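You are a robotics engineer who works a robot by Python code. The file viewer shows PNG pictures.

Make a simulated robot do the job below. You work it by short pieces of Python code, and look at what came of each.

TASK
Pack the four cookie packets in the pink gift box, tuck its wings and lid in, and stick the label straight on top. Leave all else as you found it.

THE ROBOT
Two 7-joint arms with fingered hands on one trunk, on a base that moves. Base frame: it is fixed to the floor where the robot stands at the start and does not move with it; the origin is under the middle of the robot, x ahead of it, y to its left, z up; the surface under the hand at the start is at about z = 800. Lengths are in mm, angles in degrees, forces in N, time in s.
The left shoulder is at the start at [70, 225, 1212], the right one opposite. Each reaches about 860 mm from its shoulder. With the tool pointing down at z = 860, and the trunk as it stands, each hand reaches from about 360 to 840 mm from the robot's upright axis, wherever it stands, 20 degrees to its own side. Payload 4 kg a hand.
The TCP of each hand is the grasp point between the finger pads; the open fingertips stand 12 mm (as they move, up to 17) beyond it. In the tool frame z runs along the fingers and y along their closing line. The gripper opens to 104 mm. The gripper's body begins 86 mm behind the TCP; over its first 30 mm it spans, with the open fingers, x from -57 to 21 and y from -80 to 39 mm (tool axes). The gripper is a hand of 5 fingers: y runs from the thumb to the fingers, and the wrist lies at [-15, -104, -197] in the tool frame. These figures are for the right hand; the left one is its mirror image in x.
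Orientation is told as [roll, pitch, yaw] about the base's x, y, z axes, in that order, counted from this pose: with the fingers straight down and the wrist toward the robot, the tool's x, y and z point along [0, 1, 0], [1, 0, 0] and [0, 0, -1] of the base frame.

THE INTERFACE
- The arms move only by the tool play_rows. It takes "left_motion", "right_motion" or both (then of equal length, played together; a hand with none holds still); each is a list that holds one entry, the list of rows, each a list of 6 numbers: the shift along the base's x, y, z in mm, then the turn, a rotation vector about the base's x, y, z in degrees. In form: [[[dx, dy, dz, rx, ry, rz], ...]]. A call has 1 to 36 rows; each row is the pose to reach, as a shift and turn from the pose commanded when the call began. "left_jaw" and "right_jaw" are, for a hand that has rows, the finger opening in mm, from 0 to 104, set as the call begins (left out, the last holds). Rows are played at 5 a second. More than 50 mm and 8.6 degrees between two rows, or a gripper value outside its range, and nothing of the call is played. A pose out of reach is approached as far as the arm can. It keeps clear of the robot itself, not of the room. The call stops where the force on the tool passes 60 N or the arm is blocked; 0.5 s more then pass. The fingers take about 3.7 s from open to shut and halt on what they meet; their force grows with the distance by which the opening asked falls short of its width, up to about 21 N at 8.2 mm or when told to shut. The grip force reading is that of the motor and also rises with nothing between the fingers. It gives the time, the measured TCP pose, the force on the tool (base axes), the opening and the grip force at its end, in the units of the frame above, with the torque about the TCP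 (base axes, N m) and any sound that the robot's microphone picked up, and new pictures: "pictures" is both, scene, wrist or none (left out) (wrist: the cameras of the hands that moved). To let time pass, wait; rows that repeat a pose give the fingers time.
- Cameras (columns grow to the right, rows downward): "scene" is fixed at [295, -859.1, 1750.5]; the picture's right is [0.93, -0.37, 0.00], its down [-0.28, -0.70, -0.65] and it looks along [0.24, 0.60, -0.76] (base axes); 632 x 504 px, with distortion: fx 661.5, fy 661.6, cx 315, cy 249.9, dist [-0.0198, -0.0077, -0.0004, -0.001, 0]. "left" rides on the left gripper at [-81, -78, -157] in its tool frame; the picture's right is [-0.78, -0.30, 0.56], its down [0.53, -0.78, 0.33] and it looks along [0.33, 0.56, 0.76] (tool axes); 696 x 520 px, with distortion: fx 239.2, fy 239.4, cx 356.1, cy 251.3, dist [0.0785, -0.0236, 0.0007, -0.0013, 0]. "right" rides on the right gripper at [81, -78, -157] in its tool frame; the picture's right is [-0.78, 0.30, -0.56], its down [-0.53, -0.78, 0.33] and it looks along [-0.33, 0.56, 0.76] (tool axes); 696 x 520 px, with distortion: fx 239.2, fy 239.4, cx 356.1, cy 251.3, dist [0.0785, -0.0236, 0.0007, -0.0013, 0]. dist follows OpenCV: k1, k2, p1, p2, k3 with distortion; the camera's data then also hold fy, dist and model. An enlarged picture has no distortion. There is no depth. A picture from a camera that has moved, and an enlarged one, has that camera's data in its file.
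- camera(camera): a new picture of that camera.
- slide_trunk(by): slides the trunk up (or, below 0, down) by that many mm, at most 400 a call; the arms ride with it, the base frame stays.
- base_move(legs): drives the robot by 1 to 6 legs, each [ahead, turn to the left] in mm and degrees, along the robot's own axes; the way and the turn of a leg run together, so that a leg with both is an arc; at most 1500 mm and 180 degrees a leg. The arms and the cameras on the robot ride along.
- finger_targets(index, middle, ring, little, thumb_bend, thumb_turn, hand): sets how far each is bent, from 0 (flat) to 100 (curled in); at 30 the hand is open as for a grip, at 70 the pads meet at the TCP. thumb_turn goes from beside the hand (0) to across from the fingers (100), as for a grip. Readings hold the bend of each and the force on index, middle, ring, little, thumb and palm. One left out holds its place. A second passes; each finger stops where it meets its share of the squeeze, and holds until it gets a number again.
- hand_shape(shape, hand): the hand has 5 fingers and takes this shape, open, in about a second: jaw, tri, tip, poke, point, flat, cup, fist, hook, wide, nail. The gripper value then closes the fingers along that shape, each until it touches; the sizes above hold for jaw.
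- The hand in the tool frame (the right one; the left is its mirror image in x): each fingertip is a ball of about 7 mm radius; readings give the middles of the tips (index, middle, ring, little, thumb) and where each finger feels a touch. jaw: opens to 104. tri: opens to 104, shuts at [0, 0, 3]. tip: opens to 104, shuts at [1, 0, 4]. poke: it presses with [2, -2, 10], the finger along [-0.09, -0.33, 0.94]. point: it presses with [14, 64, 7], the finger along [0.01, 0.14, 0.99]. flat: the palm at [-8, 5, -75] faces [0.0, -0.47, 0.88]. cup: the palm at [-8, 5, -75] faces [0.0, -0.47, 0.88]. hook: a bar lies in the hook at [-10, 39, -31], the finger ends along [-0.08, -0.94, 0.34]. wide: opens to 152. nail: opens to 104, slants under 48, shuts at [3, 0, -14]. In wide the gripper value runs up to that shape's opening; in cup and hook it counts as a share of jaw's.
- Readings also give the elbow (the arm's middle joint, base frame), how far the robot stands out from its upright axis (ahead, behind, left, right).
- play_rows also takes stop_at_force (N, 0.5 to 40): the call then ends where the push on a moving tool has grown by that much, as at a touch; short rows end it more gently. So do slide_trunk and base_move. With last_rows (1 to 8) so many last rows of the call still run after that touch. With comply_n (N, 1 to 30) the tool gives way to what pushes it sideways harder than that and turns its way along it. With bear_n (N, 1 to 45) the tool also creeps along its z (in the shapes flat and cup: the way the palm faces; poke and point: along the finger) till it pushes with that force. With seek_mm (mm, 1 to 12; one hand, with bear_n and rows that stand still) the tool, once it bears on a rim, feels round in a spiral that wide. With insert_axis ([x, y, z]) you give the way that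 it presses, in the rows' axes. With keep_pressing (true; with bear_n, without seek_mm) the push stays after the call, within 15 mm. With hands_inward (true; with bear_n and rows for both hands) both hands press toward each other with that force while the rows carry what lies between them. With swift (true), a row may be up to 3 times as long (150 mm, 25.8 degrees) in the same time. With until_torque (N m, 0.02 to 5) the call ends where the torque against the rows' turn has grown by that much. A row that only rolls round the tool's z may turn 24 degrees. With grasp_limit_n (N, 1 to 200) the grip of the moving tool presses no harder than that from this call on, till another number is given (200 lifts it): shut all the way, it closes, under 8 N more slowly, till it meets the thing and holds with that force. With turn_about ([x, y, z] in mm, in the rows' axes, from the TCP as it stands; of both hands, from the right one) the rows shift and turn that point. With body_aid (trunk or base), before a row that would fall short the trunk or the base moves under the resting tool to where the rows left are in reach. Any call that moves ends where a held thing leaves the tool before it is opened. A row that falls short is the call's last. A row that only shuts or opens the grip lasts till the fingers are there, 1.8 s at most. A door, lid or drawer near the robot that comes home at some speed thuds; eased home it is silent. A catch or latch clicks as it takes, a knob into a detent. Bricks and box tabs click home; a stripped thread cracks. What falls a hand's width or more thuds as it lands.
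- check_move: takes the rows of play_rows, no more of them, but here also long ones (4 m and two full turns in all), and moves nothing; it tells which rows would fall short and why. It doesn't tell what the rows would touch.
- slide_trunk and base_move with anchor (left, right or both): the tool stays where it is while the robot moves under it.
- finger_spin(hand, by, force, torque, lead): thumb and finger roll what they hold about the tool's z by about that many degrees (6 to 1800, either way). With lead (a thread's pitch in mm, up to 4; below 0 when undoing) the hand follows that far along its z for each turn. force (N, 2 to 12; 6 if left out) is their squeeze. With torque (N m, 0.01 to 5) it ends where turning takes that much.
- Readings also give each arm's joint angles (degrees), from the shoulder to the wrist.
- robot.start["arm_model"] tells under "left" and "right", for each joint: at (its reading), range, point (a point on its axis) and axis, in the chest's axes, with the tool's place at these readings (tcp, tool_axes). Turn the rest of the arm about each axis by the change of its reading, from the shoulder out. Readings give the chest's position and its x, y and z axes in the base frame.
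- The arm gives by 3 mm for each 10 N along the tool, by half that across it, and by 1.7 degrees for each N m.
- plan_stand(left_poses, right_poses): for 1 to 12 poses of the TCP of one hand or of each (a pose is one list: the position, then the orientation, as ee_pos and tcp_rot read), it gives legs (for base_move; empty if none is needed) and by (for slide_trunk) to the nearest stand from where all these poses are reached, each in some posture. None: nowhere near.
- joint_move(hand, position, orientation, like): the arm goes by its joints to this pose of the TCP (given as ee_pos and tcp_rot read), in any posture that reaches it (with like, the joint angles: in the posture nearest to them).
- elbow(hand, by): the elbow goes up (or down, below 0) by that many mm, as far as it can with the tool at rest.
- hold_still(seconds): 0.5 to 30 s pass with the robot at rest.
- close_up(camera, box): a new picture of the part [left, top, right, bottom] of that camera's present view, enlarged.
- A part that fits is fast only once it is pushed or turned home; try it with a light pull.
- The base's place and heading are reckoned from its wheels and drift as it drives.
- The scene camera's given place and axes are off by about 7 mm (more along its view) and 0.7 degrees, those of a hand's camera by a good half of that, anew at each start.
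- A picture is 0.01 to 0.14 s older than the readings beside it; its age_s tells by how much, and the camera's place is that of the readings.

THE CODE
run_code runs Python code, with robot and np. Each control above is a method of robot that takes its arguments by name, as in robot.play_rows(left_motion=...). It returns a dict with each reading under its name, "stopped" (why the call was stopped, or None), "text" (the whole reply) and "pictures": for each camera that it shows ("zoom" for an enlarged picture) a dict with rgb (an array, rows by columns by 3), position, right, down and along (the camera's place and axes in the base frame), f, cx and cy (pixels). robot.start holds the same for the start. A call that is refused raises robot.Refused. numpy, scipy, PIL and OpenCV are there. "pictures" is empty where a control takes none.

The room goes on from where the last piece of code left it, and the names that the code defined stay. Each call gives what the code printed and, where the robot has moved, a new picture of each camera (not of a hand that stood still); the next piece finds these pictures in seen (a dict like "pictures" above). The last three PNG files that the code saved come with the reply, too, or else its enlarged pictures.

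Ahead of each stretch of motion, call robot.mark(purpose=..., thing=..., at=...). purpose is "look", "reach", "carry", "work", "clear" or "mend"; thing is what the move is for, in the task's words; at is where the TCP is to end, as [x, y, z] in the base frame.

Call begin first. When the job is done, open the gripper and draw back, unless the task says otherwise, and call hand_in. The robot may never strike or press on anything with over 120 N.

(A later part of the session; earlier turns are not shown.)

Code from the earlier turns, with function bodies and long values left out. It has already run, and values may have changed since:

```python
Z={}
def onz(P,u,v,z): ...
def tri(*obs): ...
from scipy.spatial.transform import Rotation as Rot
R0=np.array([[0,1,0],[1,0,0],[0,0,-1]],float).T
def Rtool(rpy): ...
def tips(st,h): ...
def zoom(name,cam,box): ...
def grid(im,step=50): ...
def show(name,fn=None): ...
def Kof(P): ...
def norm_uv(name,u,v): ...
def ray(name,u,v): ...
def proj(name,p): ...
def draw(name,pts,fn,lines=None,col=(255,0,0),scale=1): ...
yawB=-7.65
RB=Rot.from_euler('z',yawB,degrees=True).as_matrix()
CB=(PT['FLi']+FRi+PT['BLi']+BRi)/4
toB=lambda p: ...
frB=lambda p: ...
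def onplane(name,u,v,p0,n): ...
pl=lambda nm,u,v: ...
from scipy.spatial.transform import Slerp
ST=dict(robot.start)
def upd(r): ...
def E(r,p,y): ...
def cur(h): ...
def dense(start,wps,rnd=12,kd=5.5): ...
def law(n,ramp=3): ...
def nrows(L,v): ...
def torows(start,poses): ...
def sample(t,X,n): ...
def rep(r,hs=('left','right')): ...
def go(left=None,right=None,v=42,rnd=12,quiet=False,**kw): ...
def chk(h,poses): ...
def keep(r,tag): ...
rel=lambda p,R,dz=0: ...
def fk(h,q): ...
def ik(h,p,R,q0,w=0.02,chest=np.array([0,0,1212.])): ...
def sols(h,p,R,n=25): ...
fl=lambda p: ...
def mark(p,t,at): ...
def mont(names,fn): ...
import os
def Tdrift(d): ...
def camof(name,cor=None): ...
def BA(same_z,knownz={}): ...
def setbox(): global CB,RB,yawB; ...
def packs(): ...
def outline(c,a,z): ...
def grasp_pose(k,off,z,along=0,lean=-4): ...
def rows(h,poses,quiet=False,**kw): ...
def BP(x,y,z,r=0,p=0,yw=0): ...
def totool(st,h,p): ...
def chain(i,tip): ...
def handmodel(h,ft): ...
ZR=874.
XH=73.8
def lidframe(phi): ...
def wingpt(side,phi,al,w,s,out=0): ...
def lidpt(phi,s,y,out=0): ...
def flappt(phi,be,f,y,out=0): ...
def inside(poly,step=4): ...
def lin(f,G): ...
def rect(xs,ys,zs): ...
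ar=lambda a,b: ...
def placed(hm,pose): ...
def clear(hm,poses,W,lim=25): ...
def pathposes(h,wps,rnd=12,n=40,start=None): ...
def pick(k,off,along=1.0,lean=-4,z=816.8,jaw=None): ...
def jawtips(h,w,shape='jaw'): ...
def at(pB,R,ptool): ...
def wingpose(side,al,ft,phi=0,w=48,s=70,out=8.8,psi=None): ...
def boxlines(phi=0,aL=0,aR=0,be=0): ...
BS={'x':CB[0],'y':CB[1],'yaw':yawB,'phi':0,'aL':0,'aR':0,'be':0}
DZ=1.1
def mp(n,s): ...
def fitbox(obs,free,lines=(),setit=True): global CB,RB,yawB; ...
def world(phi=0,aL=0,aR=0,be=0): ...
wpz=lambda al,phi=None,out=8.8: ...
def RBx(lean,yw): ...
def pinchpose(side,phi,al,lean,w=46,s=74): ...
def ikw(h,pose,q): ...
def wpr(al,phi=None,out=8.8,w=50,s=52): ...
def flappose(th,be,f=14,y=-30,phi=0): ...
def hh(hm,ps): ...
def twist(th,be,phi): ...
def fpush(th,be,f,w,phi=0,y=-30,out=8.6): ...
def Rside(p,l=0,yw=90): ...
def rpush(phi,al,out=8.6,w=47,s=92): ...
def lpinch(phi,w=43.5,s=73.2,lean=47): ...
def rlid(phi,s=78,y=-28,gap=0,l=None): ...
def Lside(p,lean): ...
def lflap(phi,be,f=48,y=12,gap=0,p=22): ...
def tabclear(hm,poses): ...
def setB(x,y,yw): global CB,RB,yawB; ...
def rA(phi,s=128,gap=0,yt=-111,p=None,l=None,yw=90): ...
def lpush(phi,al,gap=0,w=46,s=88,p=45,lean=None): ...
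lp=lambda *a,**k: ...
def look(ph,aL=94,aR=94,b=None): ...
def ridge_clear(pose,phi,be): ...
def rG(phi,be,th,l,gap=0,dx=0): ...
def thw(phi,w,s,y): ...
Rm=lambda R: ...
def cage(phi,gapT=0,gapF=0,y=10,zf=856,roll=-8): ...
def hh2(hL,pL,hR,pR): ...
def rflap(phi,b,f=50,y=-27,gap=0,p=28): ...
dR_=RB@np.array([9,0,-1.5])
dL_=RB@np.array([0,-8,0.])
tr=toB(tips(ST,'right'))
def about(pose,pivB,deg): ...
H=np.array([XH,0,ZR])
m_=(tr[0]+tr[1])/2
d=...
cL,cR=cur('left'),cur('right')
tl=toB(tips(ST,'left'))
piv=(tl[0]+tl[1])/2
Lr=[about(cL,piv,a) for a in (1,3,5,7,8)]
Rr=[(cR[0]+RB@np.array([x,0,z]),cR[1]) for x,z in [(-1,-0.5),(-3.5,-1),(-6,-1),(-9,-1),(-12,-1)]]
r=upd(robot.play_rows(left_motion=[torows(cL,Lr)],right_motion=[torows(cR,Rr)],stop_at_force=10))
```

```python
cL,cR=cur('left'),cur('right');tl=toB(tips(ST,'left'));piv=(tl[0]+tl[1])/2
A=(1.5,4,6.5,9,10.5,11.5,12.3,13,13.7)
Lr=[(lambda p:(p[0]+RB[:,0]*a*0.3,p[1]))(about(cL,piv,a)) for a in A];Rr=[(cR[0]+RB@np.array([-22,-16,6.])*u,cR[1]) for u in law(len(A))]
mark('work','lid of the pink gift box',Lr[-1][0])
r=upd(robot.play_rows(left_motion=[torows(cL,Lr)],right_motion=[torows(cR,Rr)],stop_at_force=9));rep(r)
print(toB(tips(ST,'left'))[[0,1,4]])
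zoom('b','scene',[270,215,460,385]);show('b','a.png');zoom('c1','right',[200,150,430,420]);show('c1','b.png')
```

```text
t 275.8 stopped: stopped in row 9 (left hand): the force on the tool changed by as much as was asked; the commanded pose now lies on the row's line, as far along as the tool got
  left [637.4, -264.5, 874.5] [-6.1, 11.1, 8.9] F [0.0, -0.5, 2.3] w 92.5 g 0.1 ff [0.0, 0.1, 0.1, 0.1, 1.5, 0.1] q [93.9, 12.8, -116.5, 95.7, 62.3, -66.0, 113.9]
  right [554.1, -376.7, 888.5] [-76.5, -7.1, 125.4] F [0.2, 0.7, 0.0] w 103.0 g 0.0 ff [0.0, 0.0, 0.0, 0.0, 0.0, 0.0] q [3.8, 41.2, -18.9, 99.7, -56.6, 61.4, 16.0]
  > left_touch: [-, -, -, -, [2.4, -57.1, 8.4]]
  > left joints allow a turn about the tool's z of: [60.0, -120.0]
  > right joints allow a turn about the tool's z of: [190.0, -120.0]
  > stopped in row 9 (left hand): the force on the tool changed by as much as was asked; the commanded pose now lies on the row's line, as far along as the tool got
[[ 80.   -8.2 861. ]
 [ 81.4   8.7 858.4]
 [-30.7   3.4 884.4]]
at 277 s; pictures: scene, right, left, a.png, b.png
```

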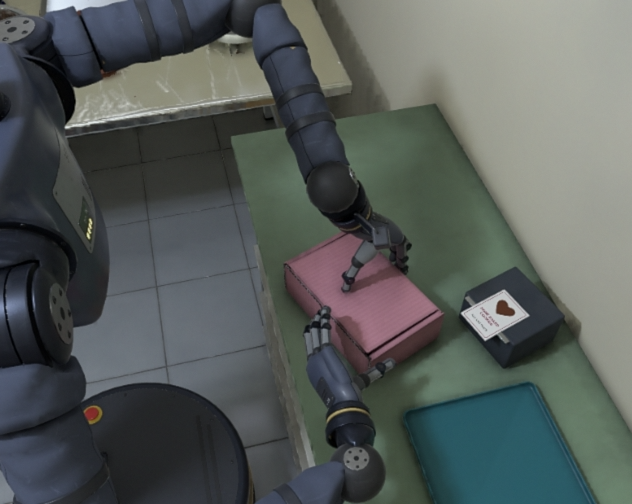

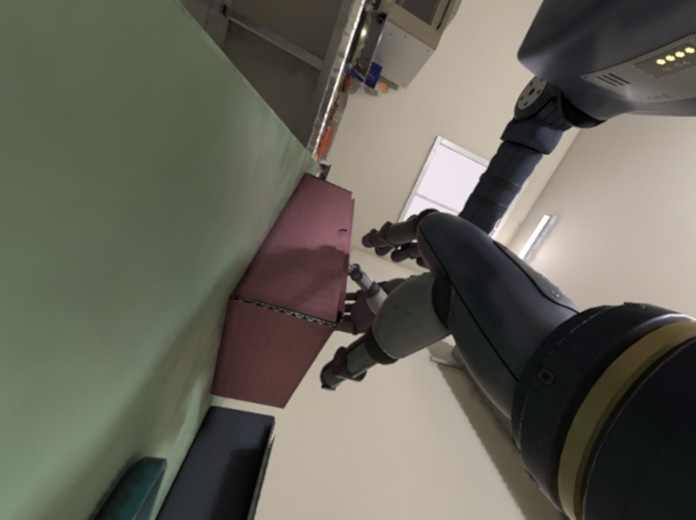

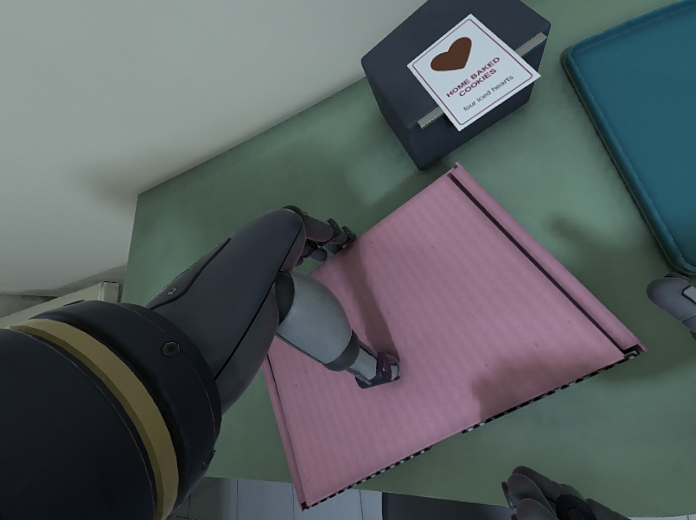

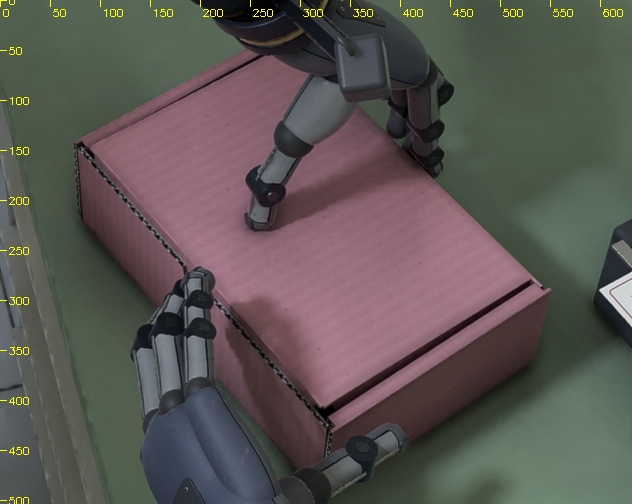

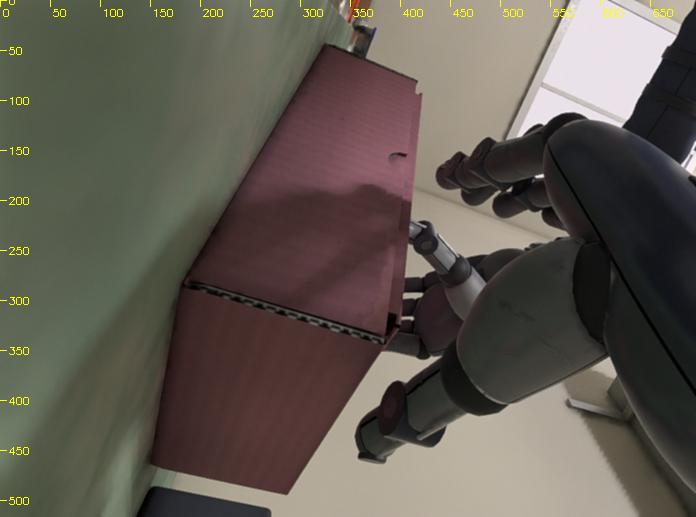

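```python
r=upd(robot.play_rows(left_motion=[[[0]*6]*5],bear_n=14));rep(r,['left'])
print(toB(tips(ST,'left'))[[0,1,4]])
zoom('c1','right',[290,170,400,350]);show('c1','b.png');zoom('b','scene',[340,290,460,385]);show('b','a.png')
```

```text
t 280.1 stopped: None
  left [640.3, -263.7, 872.7] [-6.4, 11.4, 9.0] F [4.8, 1.7, 12.5] w 93.3 g 0.0 ff [0.1, 0.0, 0.0, 0.1, 12.4, 0.0] q [93.4, 13.0, -116.3, 95.4, 62.2, -65.6, 113.6]
  > left_mean force: [3.29, 0.67, 11.07]
  > left_touch: [-, -, -, -, [4.5, -61.6, 7.3]]
  > right_mean force: [-0.14, -0.17, 0.4]
  > left joints allow a turn about the tool's z of: [70.0, -120.0]
[[ 82.9  -7.9 858.9]
 [ 84.3   9.  856.3]
 [-29.7   4.5 882.9]]
at 281 s; pictures: scene, b.png, a.png
```

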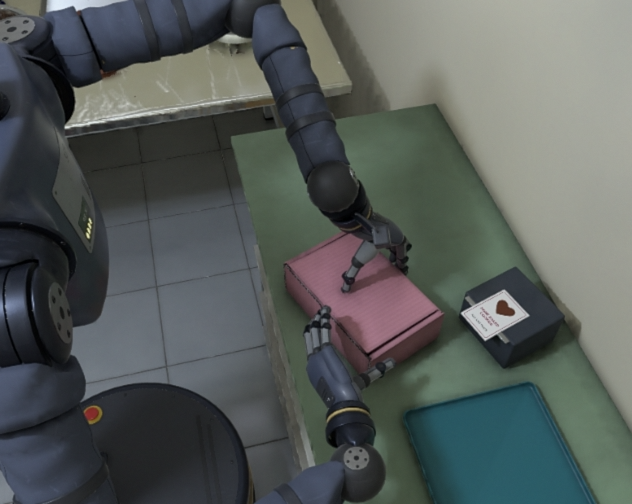

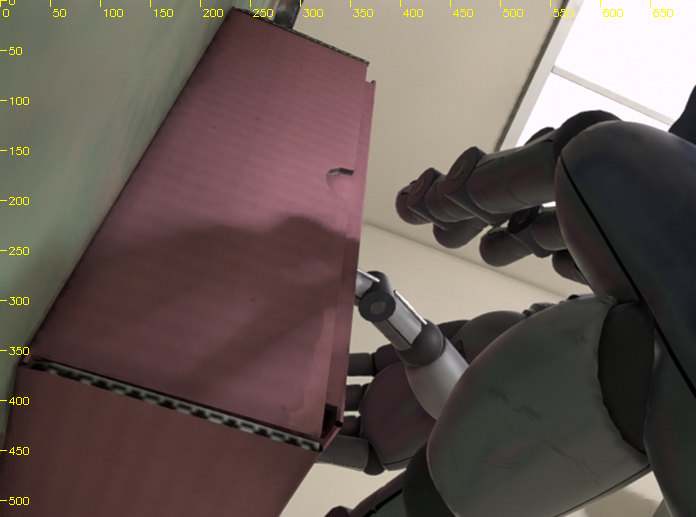

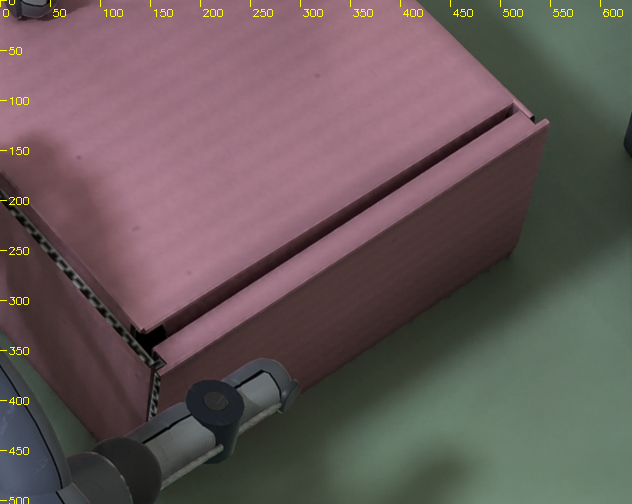

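```python
now=(CB[0],CB[1],yawB);setB(597.8,-264.1,5.7)
print('yellow rear',toB(onz('b2',174,224,806.5)),toB(onz('b2',248,321,816.5)),'white rear',toB(onz('b2',147,165,806.5)),toB(onz('b2',66,42,816.5)),'pink front',toB(onz('b2',189,236,806.5)),'red front',toB(onz('b2',164,178,806.5)))
print('FRo',toB(onz('b2',151,392,875)),'wall inner',toB(onz('b2',90,275,875)))
setB(*now)
print('lid top front',toB(tri(('b',143,332),('c1',341,423))[0]),'wall corner',toB(tri(('b',161,368),('c1',321,449))[0]))
print(sorted(os.listdir('.'))[-40:])
```

```text
yellow rear [ -6.9 -18.  806.5] [ -7.3 -76.7 816.5] white rear [ -2.4  12.6 806.5] [ -5.8  77.7 816.5] pink front [ -4.4 -25.8 806.5] red front [  0.6   3.7 806.5]
FRo [ -75.4 -117.1  875. ] wall inner [-71.3 -63.2 875. ]
lid top front [ -70.5 -109.1  878. ] wall corner [ -71.2 -119.4  873.1]
['.link', '.mark', '.new', '.shown', 'a.png', 'b.png', 'c.png', 'g1.png', 'g2.png', 'l1.png', 'l2.png', 'l3.png', 'lab2.png', 'lab3.png', 'now.json', 'pics', 'printed.txt', 'r1.png', 'r2.png', 'r3.png', 'r6.png', 's1.png', 's2.png', 's3.png', 's4.png', 't1.png', 't2.png', 't3.png']
at 281 s; pictures: none, as the robot has not moved
```

```python
zoom('a1','left',[420,140,520,220]);zoom('a2','left',[580,310,680,385]);mont(['a1','a2'],'a.png')
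zoom('b1','scene',[405,295,455,335]);zoom('b2','scene',[345,335,395,375]);mont(['b1','b2'],'b.png')
```

```text
at 285 s; pictures: a.png, b.png
```

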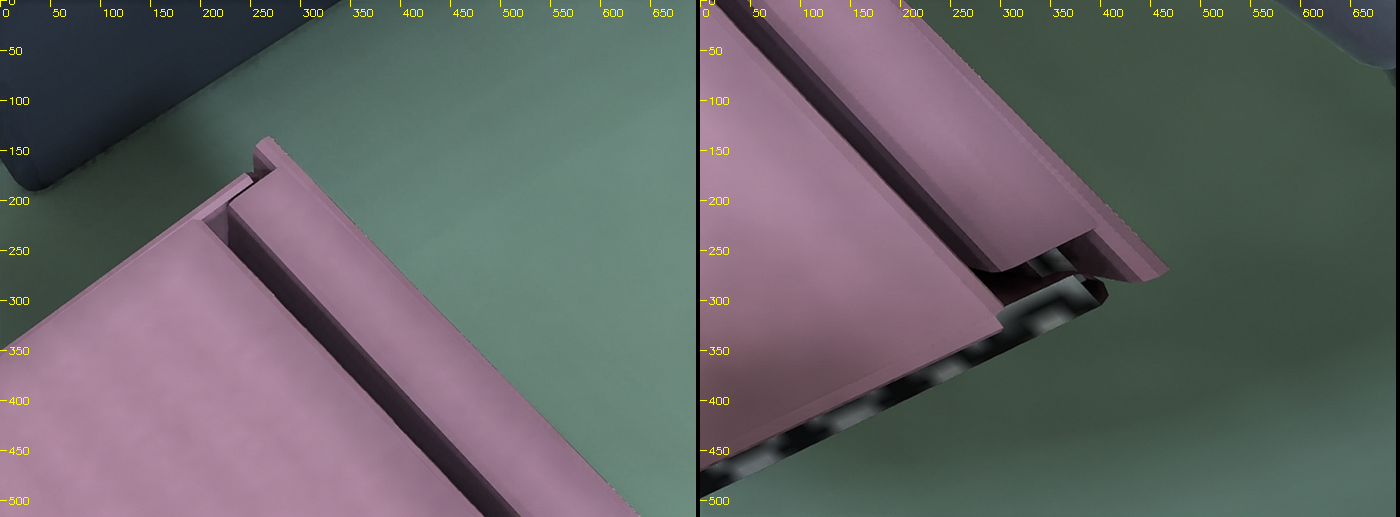

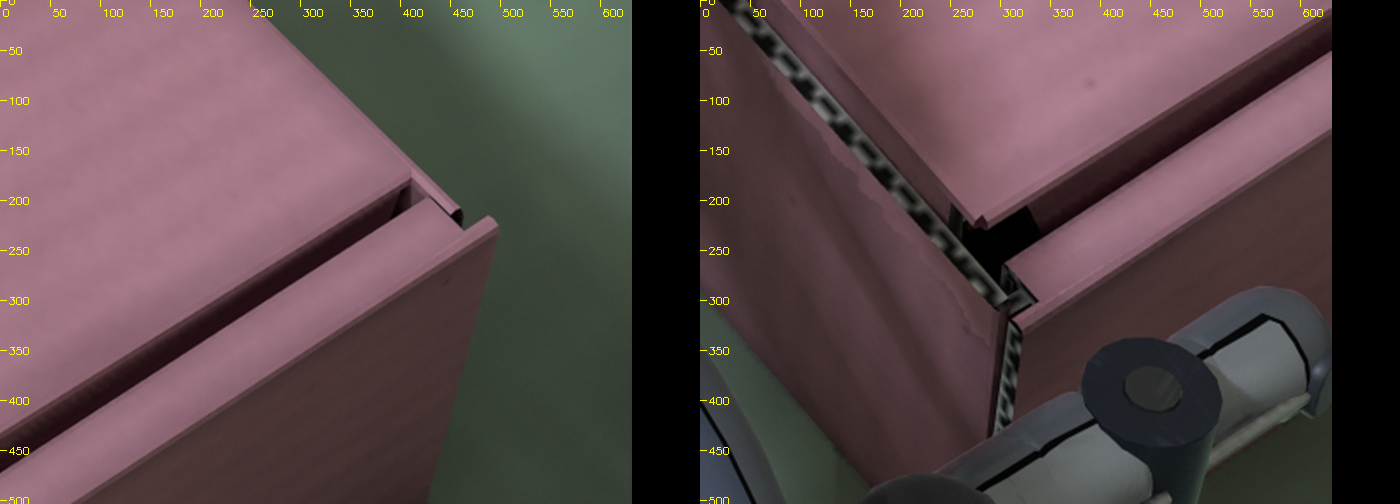

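```python
d=RB[:,0]*1.5
r=upd(robot.play_rows(left_motion=[[fl(np.r_[d*min(1,(i+1)/3),0,0,0]) for i in range(6)]],bear_n=22));rep(r,['left'])
print(toB(tips(ST,'left'))[[0,1,4]])
zoom('c1','right',[290,170,400,350]);zoom('b2','scene',[345,335,395,375]);mont(['c1','b2'],'b.png')
```

```text
t 288.4 stopped: None
  left [640.3, -265.8, 872.4] [-6.5, 12.1, 8.6] F [5.8, 3.4, 19.7] w 93.1 g 0.0 ff [0.0, 0.0, 0.0, 0.0, 20.3, 0.0] q [93.0, 13.1, -116.0, 94.5, 62.9, -65.1, 112.4]
  > left_mean force: [5.22, 3.11, 20.16]
  > left_touch: [-, -, -, -, [5.2, -63.5, 6.7]]
  > right_mean force: [0.43, 0.46, 0.13]
  > left joints allow a turn about the tool's z of: [70.0, -120.0]
[[ 82.3 -10.3 858. ]
 [ 83.7   6.6 855.3]
 [-30.9   3.3 885.2]]
at 289 s; pictures: scene, b.png
```

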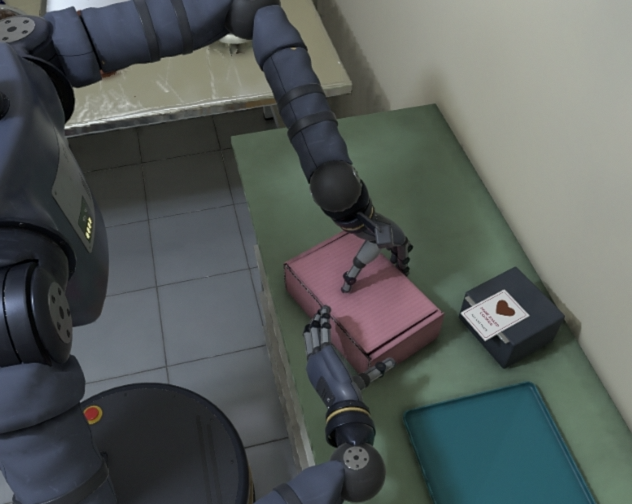

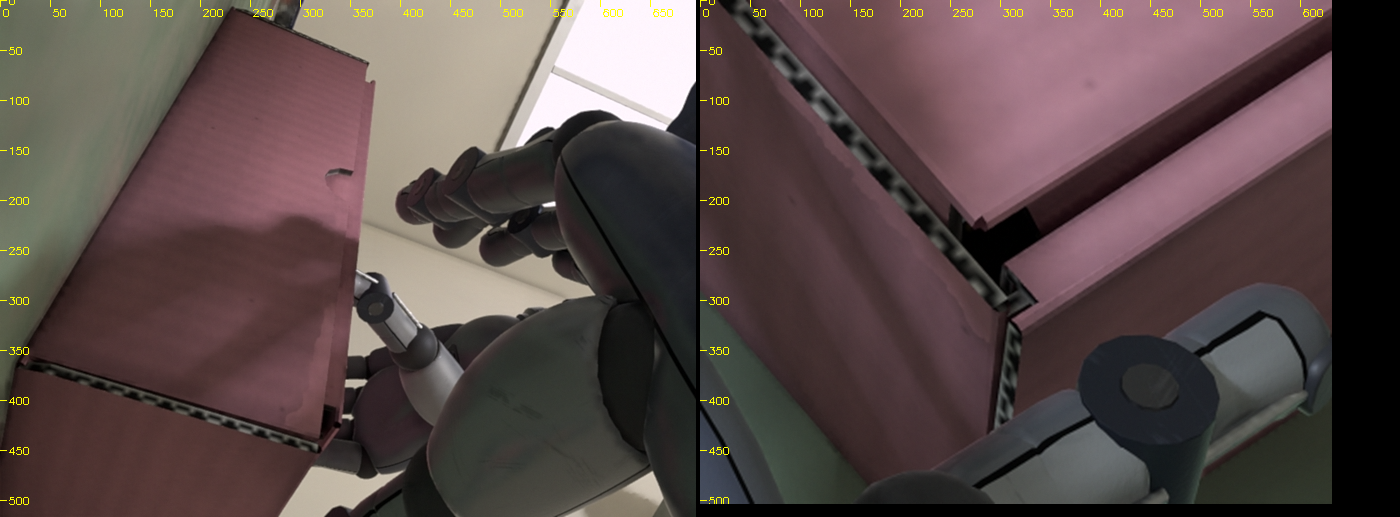

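```python
p,R=cur('left')
tgt=p+np.array([6,2,75])
mark('clear','lid of the pink gift box',tgt)
r=go(left=[(p+[0.5,0,20],R),(tgt,R)],v=22,pictures='both')
keep(r,'rel')
c=proj('scenerel',np.array([[613.7,-270.9,860]]))[0]; print(c)
zoom('zrel','scene',[c[0]-100,c[1]-80,c[0]+100,c[1]+80]); show('zrel')
```

```text
t 291.6 stopped: None
  left [645.2, -263.2, 936.3] [-6.3, 10.4, 9.0] F [0.5, 0.6, 0.2] w 97.7 g 0.1 ff [0.1, 0.0, 0.1, 0.1, 0.0, 0.0] q [99.0, 15.0, -112.2, 98.4, 67.2, -70.2, 110.6]
  > left joints allow a turn about the tool's z of: [60.0, -110.0]
[361.5 290.6]
at 292 s; pictures: scene, left, zrel.png
```

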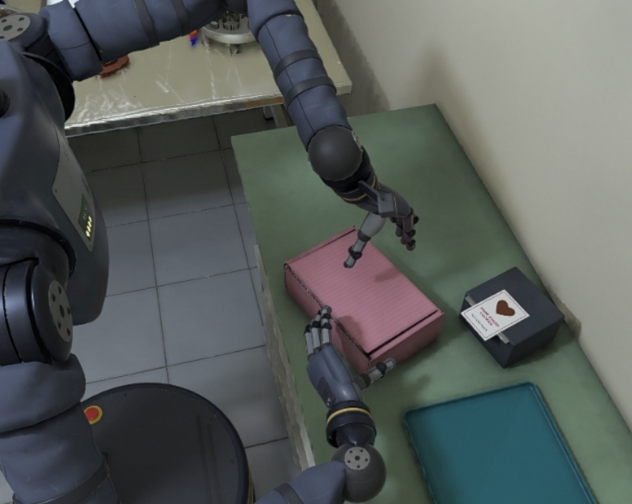

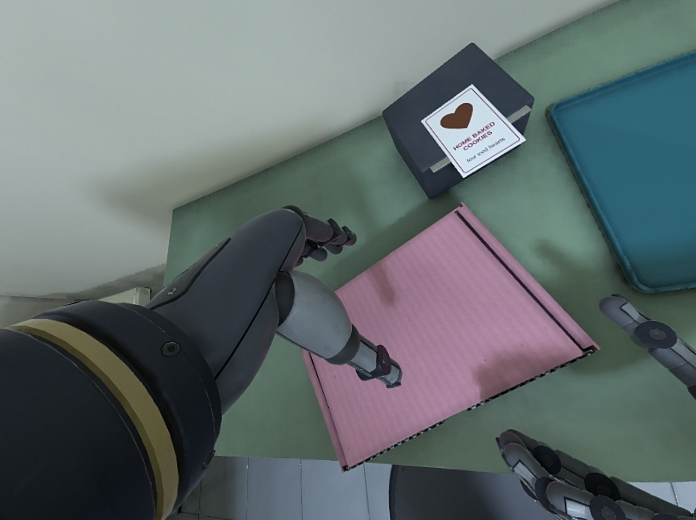

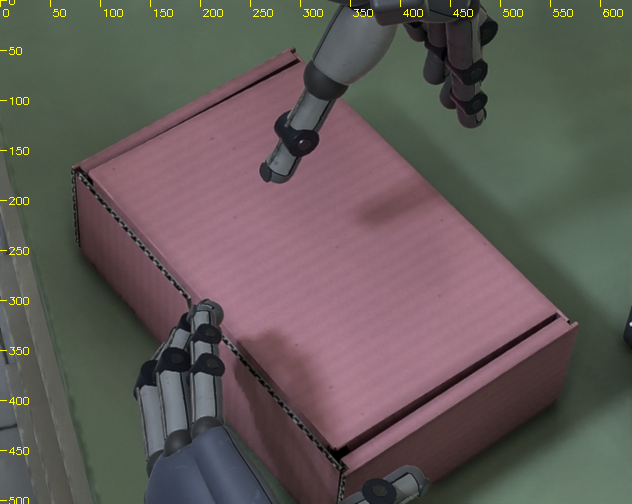

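```python
zoom('bL','left',[290,185,620,480]); zoom('lL','left',[370,30,560,210]); 
zoom('bS','scene',[270,210,460,385])
r=robot.camera(camera='right'); keep(r,'rel')
show('bL'); show('lL'); mont(['bS','rightrel'],'m.png')
print(Z['bL']['rgb'].shape,Z['lL']['rgb'].shape,Z['bS']['rgb'].shape)
print(BS,DZ)
```

```text
(517, 696, 3) (517, 696, 3) (504, 632, 3)
{'x': np.float64(613.6637021628022), 'y': np.float64(-270.9367070607548), 'yaw': np.float64(11.859422337408196), 'phi': np.float64(59.04422270919224), 'aL': np.float64(92.01368281967369), 'aR': np.float64(102.13373847524713), 'be': np.float64(106.45170839376578)} 1.1
at 292 s; pictures: bL.png, lL.png, m.png
```

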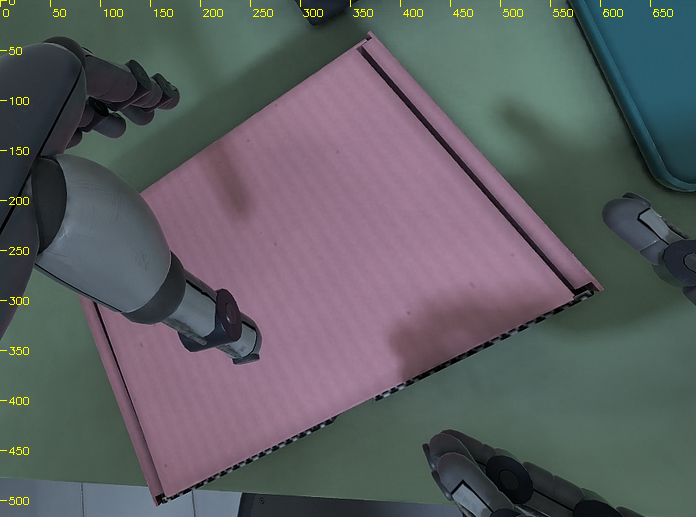

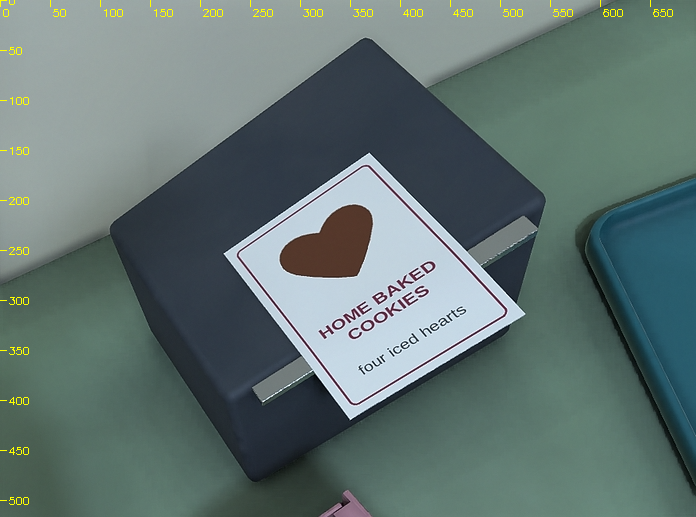

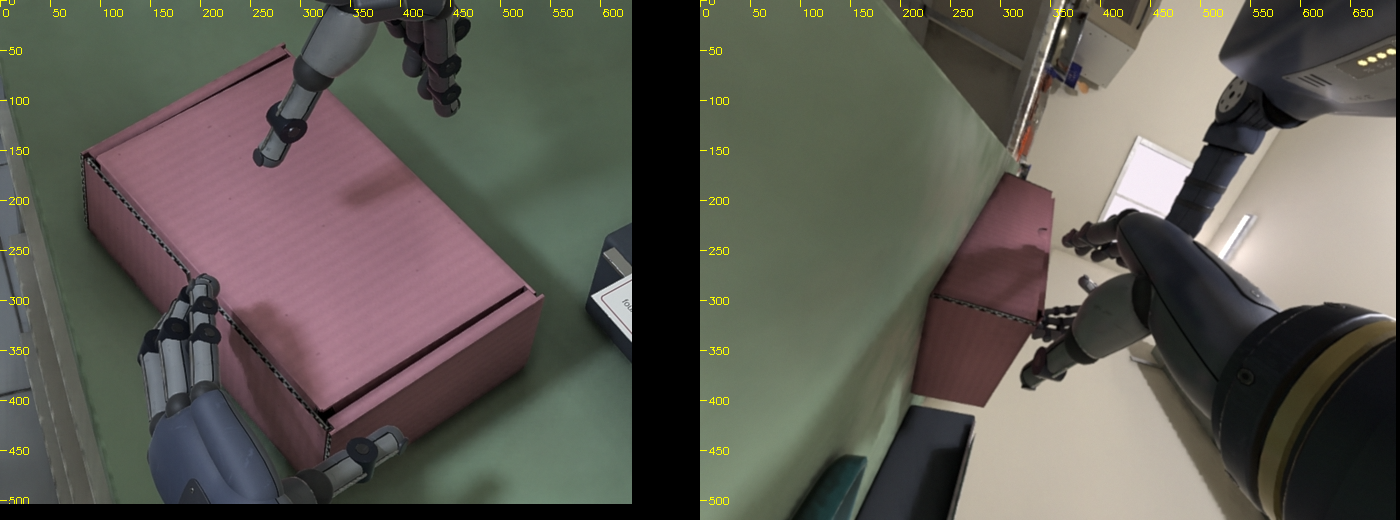

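```python
zoom('bR','right',[270,160,400,345]); show('bR')
obs=[('FLo','bL',156,504),('FRo','bL',602,290),('BRo','bL',370,31),('FLo','bS',81,155),('BLo','bS',283,44),('BRo','bS',543,295),('FRo','bS',330,432)]
s=fitbox(obs,['x','y','yaw'])
for nm,pic,u,v in obs: print(nm,pic,np.round(toB(onz(pic,u,v,ZR+DZ)),1))
LC={'FL':(224,253),'FR':(369,153),'NR':(525,314),'NL':(350,419)}
for k,(u,v) in LC.items(): print(k,np.round(onz('lL',u,v,877.7),1))
for k,(u,v) in zip(['NL','NR','FR','FL'],[(67,238),(221,413),(501,256),(343,91)]):
    print(k,np.round(onz('lab2',u,v,877.7),1),tri(('lab2',u,v),('lL',*LC[k])))
```

```text
{'x': 611.1, 'y': -274.0, 'yaw': 14.1, 'phi': 59.0, 'aL': 92.0, 'aR': 102.1, 'be': 106.5} [0.7 0.8 0.9 2.1 1.4 0.2 0.8]
FLo bL [-74.2 117.  875.1]
FRo bL [ -75.3 -115.6  875.1]
BRo bL [  75.7 -116.4  875.1]
FLo bS [-76.  114.1 875.1]
BLo bS [ 73.7 114.8 875.1]
BRo bS [  75.  -116.1  875.1]
FRo bS [ -74.5 -115.4  875.1]
FL [ 826.1 -365.2  877.7]
FR [ 835.  -424.4  877.7]
NR [ 745.1 -437.5  877.7]
NL [ 736.1 -378.5  877.7]
NL [ 735.  -380.1  877.7] (array([ 736.5, -378.9,  875.8]), array([0.5, 0.5]))
NR [ 744.  -439.1  877.7] (array([ 745.5, -438.1,  875.9]), array([0.5, 0.5]))
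FR [ 833.5 -424.7  877.7] (array([ 834.2, -424.4,  877.7]), array([0.6, 0.6]))
FL [ 824.6 -365.7  877.7] (array([ 825.2, -365.3,  877.8]), array([0.6, 0.6]))
at 292 s; pictures: bR.png
```

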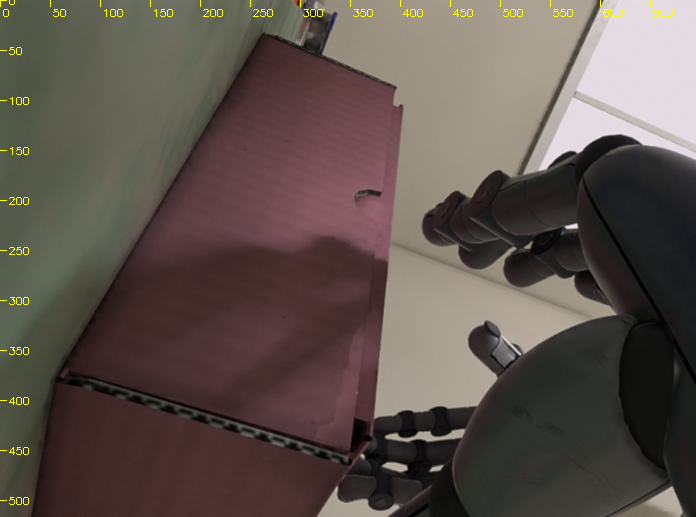

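```python
for nm,(u,v),x in [('wallL',(396,88),-74.8),('lidL',(403,106),-71),('wallR',(349,461),-74.8),('lidR',(372,423),-71),('lidM',(393,220),-71),('wallM',(378,225),-74.8)]:
    print(nm,np.round(toB(onplane('bR',u,v,frB([x,0,0]),RB[:,0])),1))
print(ST['right_fingertips'],ST['robot x, y, heading'],ST['chest position'],ST['trunk travel left (down, up)'])
```

```text
wallL [-74.8 119.1 872.5]
lidL [-71.  109.8 878.6]
wallR [ -74.8 -115.   871.9]
lidR [-71.  -97.9 878.3]
lidM [-71.    3.6 878.9]
wallM [-74.8  -9.3 871.9]
[[5.8, 56.8, 3.3], [-10.9, 59.0, 4.0], [-27.6, 59.5, -0.3], [-42.2, 56.7, -18.7], [-0.3, -59.3, 2.4]] [115.7, -181.1, -8.3] [117.9, -181.9, 1209.9] [-707.0, 233.0]
at 292 s; pictures: none, as the robot has not moved
```

```python
zoom('n1','right',[320,205,370,250]); zoom('n2','right',[315,300,365,340]); zoom('n3','left',[420,385,500,440]); zoom('n4','left',[325,440,385,485]);zoom('n5','left',[555,325,615,370])
def bright(n,g=0.55): return grid((255*(Z[n]['rgb']/255.)**g).astype(np.uint8))
mont([bright('n1'),bright('n2')],'m1.png'); mont([bright('n3'),bright('n4')],'m2.png'); mont([bright('n5')],'m3.png')
```

```text
at 292 s; pictures: m1.png, m2.png, m3.png
```

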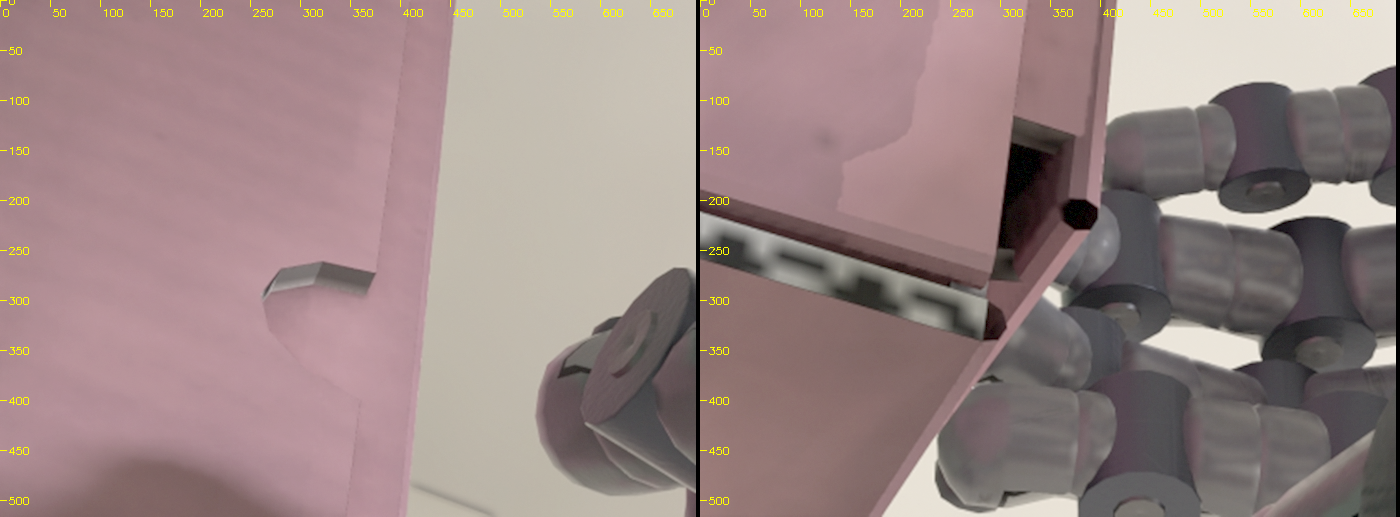

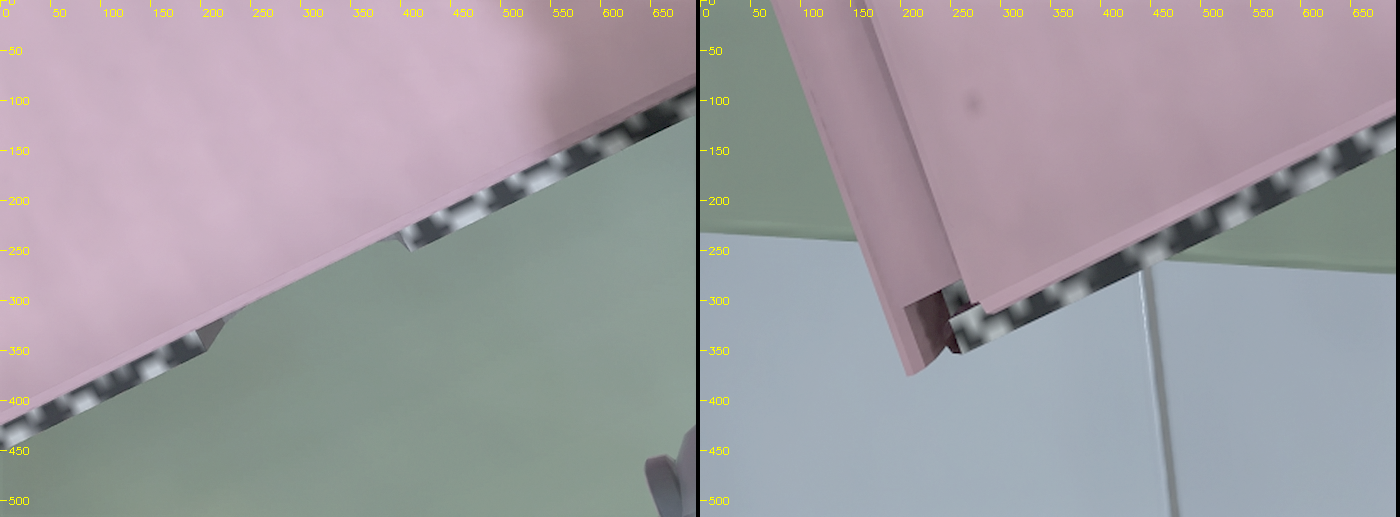

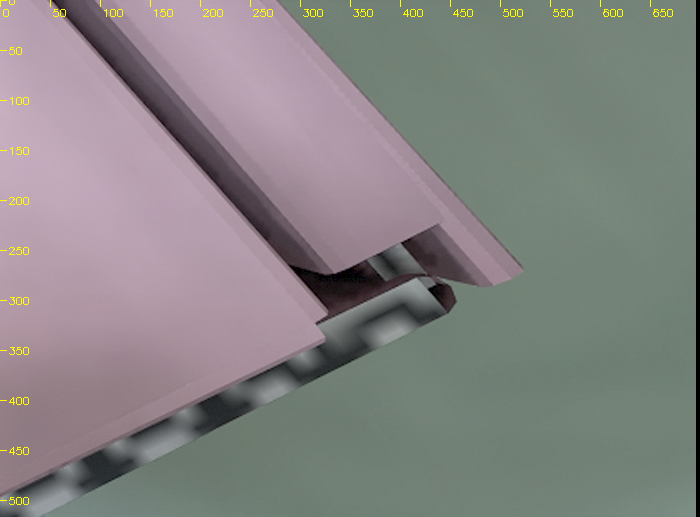

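```python
NE=np.array([741.0,-408.4,876.0]); yawL=8.7; RL=E(0,0,yawL).as_matrix()
frL=lambda p: NE+RL@np.array(p,float)
toL=lambda p: (np.array(p,float)-NE)@RL
Wc=world(88,90,90,90)
# tray rim as point cloud (rough)
def gposeL(th,yw,pL=(13,-8,0),pt=(0,-2,3)):
    R=E(0,-th,yw); return frL(pL)-(R.as_matrix()@R0)@np.array(pt,float),R
hmo=handmodel('right',jawtips('right',36,'tri')); hmc=handmodel('right',jawtips('right',0,'tri'))
q0=np.array(ST['right_joint angles'])
for th in (60,64,68):
  for yw in (35,40,45,50,55):
    g=gposeL(th,yw)
    q,e,pts=ikw('right',g,q0)
    print(th,yw,clear(hmo,[g],Wc,lim=45),np.round(q),np.round(e,1) if np.isscalar(e) else np.round(e,1))
print([ (j['range']) for j in robot.start['arm_model']['right']['joints']] if 'joints' in robot.start['arm_model']['right'] else robot.start['arm_model']['right'])
```

```text
60 35 {'walls': (31.0, 'cam', 0), 'lid': (41.3, 'cam', 0), 'disp': (16.0, 'middle2', 0), 'label': (12.0, 'thumb2', 0), 'table': (43.8, 'thumb1', 0)} [ 24.  24. -24.  67. -36.  35.  67.] 0.0
60 40 {'disp': (15.9, 'middle2', 0), 'label': (12.0, 'thumb2', 0), 'table': (43.8, 'thumb1', 0)} [ 27.  24. -25.  62. -38.  43.  69.] 0.0
60 45 {'disp': (16.0, 'middle2', 0), 'label': (12.1, 'thumb2', 0), 'table': (43.8, 'thumb1', 0)} [ 31.  23. -24.  55. -40.  51.  70.] 0.0
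60 50 {'disp': (16.0, 'middle2', 0), 'label': (12.0, 'thumb2', 0), 'table': (43.8, 'thumb1', 0)} [ 35.  22. -24.  48. -42.  59.  71.] 0.0
60 55 {'disp': (16.0, 'middle2', 0), 'label': (12.0, 'thumb2', 0), 'table': (43.8, 'thumb1', 0)} [ 40.  20. -24.  39. -45.  68.  70.] 0.0
64 35 {'walls': (29.1, 'cam', 0), 'lid': (40.9, 'cam', 0), 'disp': (17.3, 'middle2', 0), 'label': (12.8, 'thumb2', 0), 'table': (38.5, 'wrist', 0)} [ 23.  21. -20.  63. -35.  40.  62.] 0.0
64 40 {'disp': (17.2, 'middle2', 0), 'label': (12.8, 'thumb2', 0), 'table': (38.5, 'wrist', 0)} [ 27.  21. -21.  58. -36.  47.  64.] 0.0
64 45 {'disp': (17.2, 'middle2', 0), 'label': (12.9, 'thumb2', 0), 'table': (38.5, 'wrist', 0)} [ 31.  21. -22.  51. -38.  55.  66.] 0.0
64 50 {'disp': (17.2, 'middle2', 0), 'label': (13.0, 'thumb2', 0), 'table': (38.5, 'wrist', 0)} [ 35.  19. -22.  43. -40.  63.  67.] 0.0
64 55 {'disp': (17.3, 'middle2', 0), 'label': (12.9, 'thumb2', 0), 'table': (38.5, 'wrist', 0)} [ 41.  17. -21.  33. -43.  73.  66.] 0.0
68 35 {'walls': (28.8, 'cam', 0), 'lid': (42.5, 'cam', 0), 'flap': (44.5, 'cam', 0), 'disp': (18.5, 'middle2', 0), 'label': (13.6, 'thumb2', 0), 'table': (22.8, 'wrist', 0)} [ 23.  18. -17.  59. -33.  46.  58.] 0.0
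68 40 {'walls': (44.7, 'cam', 0), 'disp': (18.4, 'middle2', 0), 'label': (13.6, 'thumb2', 0), 'table': (22.8, 'wrist', 0)} [ 27.  18. -18.  54. -34.  53.  60.] 0.0
68 45 {'disp': (18.4, 'middle2', 0), 'label': (13.6, 'thumb2', 0), 'table': (22.8, 'wrist', 0)} [ 31.  18. -19.  47. -36.  60.  62.] 0.0
68 50 {'disp': (18.3, 'middle2', 0), 'label': (13.6, 'thumb2', 0), 'table': (22.8, 'wrist', 0)} [ 36.  17. -19.  38. -39.  68.  63.] 0.0
68 55 {'disp': (18.4, 'middle2', 0), 'label': (13.6, 'thumb2', 0), 'table': (22.8, 'wrist', 0)} [ 43.  15. -18.  24. -43.  79.  62.] 0.1
{'at': [-11.21, 143.58, -33.04, 121.4, 75.02, 4.44, 57.59], 'range': [[-66.0, 170.0], [-23.0, 147.0], [-147.0, 147.0], [2.0, 144.0], [-164.0, 164.0], [-115.0, 115.0], [-172.0, 172.0]], 'point': [[69.8, -154.8, 0.1], [69.8, -224.8, 0.1], [85.3, -283.5, 78.3], [136.6, -429.4, 251.0], [203.4, -450.6, 178.0], [322.9, -464.4, 4.9], [356.0, -464.4, -39.0]], 'axis': [[0.0, -1.0, 0.0002], [-0.981, 0.0, 0.1942], [0.1563, -0.5936, 0.7895], [0.6315, 0.6746, 0.3822], [0.5669, -0.0653, -0.8212], [0.6743, -0.536, 0.5081], [0.6018, 0.0, -0.7987]], 'slides': [False, False, False, False, False, False, False], 'tcp': [427.3, -449.4, -192.3], 'tool_axes': [[-0.0001, 1.0, -0.0001], [1.0, 0.0001, 0.0], [0.0, -0.0001, -1.0]]}
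at 292 s; pictures: none, as the robot has not moved
```

```python
TH,YW=64,36
G=gposeL(TH,YW,pL=(13,-4,0)); hd=np.array([np.cos(np.radians(YW)),np.sin(np.radians(YW)),0])
PRE=(G[0]-42*hd,G[1])
p,R=cur('right')
sl=Slerp([0,1],Rot.concatenate([R,G[1]]))
print('turn',np.degrees((G[1]*R.inv()).magnitude()), G[0],PRE[0])
wps=[(p+[5,-22,28],sl(0.10)),(np.array([620,-452,925.]),sl(0.6)),(PRE[0]-28*hd+[0,0,6],sl(1.0)),PRE]
ps=pathposes('right',wps,rnd=18,n=50)
for w in (104,70,36):
    hm=handmodel('right',jawtips('right',w,'tri')); print(w,clear(hm,ps,Wc,lim=40),tabclear(hm,ps))
wr=np.array([q[0]+(q[1].as_matrix()@R0)@[-15,-104,-197] for q in ps]); cm=np.array([q[0]+(q[1].as_matrix()@R0)@[86,-86,-170] for q in ps])
print(np.round(np.hstack([wr,cm])[::4]))
print('pre',clear(hmo,[PRE],Wc,lim=45)); print('G',clear(hmo,[G],Wc,lim=45))
_=chk('right',ps[4::5])
```

```text
turn 83.76458120819909 [ 753.  -411.5  879.1] [ 719.  -436.1  879.1]
104 {'walls': (18.5, 'thumb2', 0), 'lid': (21.6, 'index2', 0), 'wingR': (29.2, 'thumb2', 0), 'flap': (21.2, 'index2', 0), 'table': (12.7, 'cam', 0)} (12.7, 'cam', 0)
70 {'walls': (5.4, 'thumb2', 0), 'lid': (13.6, 'thumb2', 0), 'wingR': (13.8, 'thumb2', 0), 'flap': (14.5, 'index2', 0), 'label': (30.0, 'middle2', 49), 'table': (12.7, 'cam', 0)} (12.7, 'cam', 0)
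36 {'walls': (3.1, 'thumb2', 0), 'lid': (0.4, 'thumb2', 0), 'wingR': (1.3, 'thumb2', 0), 'flap': (4.7, 'thumb2', 0), 'label': (15.9, 'middle2', 49), 'table': (12.7, 'cam', 0)} (12.7, 'cam', 0)
[[ 467. -578.  936.  451. -551.  835.]
 [ 467. -594.  948.  444. -558.  850.]
 [ 470. -605.  946.  441. -559.  855.]
 [ 473. -612.  940.  439. -557.  855.]
 [ 477. -618.  933.  438. -554.  857.]
 [ 479. -622.  928.  438. -551.  862.]
 [ 482. -626.  924.  439. -547.  868.]
 [ 487. -626.  918.  443. -541.  873.]
 [ 495. -620.  907.  452. -529.  873.]
 [ 504. -613.  896.  463. -518.  875.]
 [ 514. -605.  887.  475. -507.  877.]
 [ 526. -595.  879.  491. -495.  880.]
 [ 547. -580.  872.  513. -479.  877.]]
pre {'disp': (42.3, 'middle2', 0), 'label': (15.9, 'middle2', 0), 'table': (38.5, 'wrist', 0)}
G {'walls': (28.8, 'cam', 0), 'lid': (40.5, 'cam', 0), 'flap': (44.7, 'cam', 0), 'disp': (17.3, 'middle2', 0), 'label': (12.8, 'thumb2', 0), 'table': (38.5, 'wrist', 0)}
every row is in reach
right fingertips at the last pose, as now bent (base frame): [[736.0, -414.0, 928.0], [748.0, -427.0, 929.0], [755.0, -442.0, 932.0], [749.0, -465.0, 938.0], [698.0, -450.0, 824.0]]
at 292 s; pictures: scene
```

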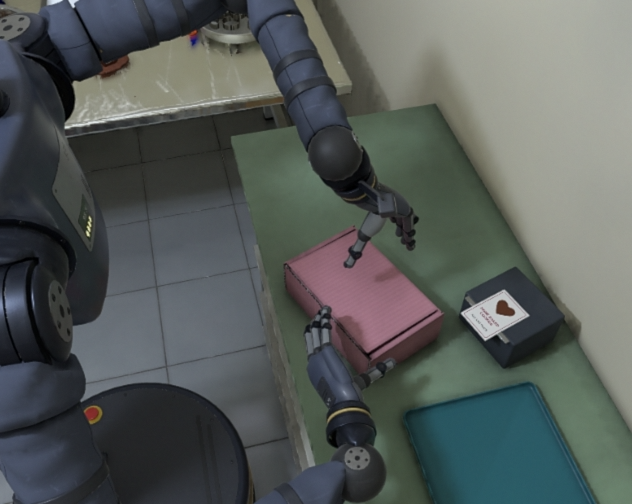

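```python
mark('reach','label',G[0])
r=upd(robot.hand_shape(shape='tri',hand='right')); print(r['right_fingertips'])
r=go(right=wps,rnd=18,v=36,right_jaw=36,pictures='both'); keep(r,'lp')
print(r['right_fingertips'],r['right_bend']); print(np.round(toL(tips(ST,'right')),1))
c=proj('rightlp',np.array([frL([5,0,0])]))[0]; zoom('lpR','right',[c[0]-70,c[1]-55,c[0]+70,c[1]+55])
zoom('lpL','left',[400,60,660,255])
LBL=[frL([0,30,1.1]),frL([0,-30,1.1]),frL([90,-30,1.1]),frL([90,30,1.1]),frL([0,30,1.1])]
draw('lpR',tips(ST,'right'),'a.png',[LBL]); draw('lpL',tips(ST,'right'),'b.png',[LBL])
```

```text
[[9.5, 58.0, 2.6], [-9.5, 58.3, 3.3], [-24.4, -7.1, -53.4], [-35.8, -9.4, -55.4], [-0.3, -59.3, 2.4]]
t 296.2 stopped: None
  right [719.7, -435.3, 876.7] [-0.4, -63.8, 36.5] F [0.2, 0.4, 0.8] w 37.4 g 0.0 ff [0.0, 0.0, 0.0, 0.0, 0.0, 0.0] q [18.3, 27.6, -22.0, 70.8, -28.8, 40.0, 61.4]
  > right joints allow a turn about the tool's z of: [240.0, -230.0]
[[8.1, 24.8, 4.3], [-8.0, 24.9, 4.3], [-24.9, -7.7, -54.7], [-36.0, -7.7, -61.8], [-0.3, -26.3, 3.1]] [56.0, 56.0, 95.0, 96.0, 56.0, 100.0]
[[-15.7  -9.3  21. ]
 [ -8.3 -23.6  21.2]
 [-60.2 -69.6  18. ]
 [-60.8 -82.4  21.2]
 [-32.8 -27.8 -24.3]]
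at 296 s; pictures: scene, right, a.png, b.png
```

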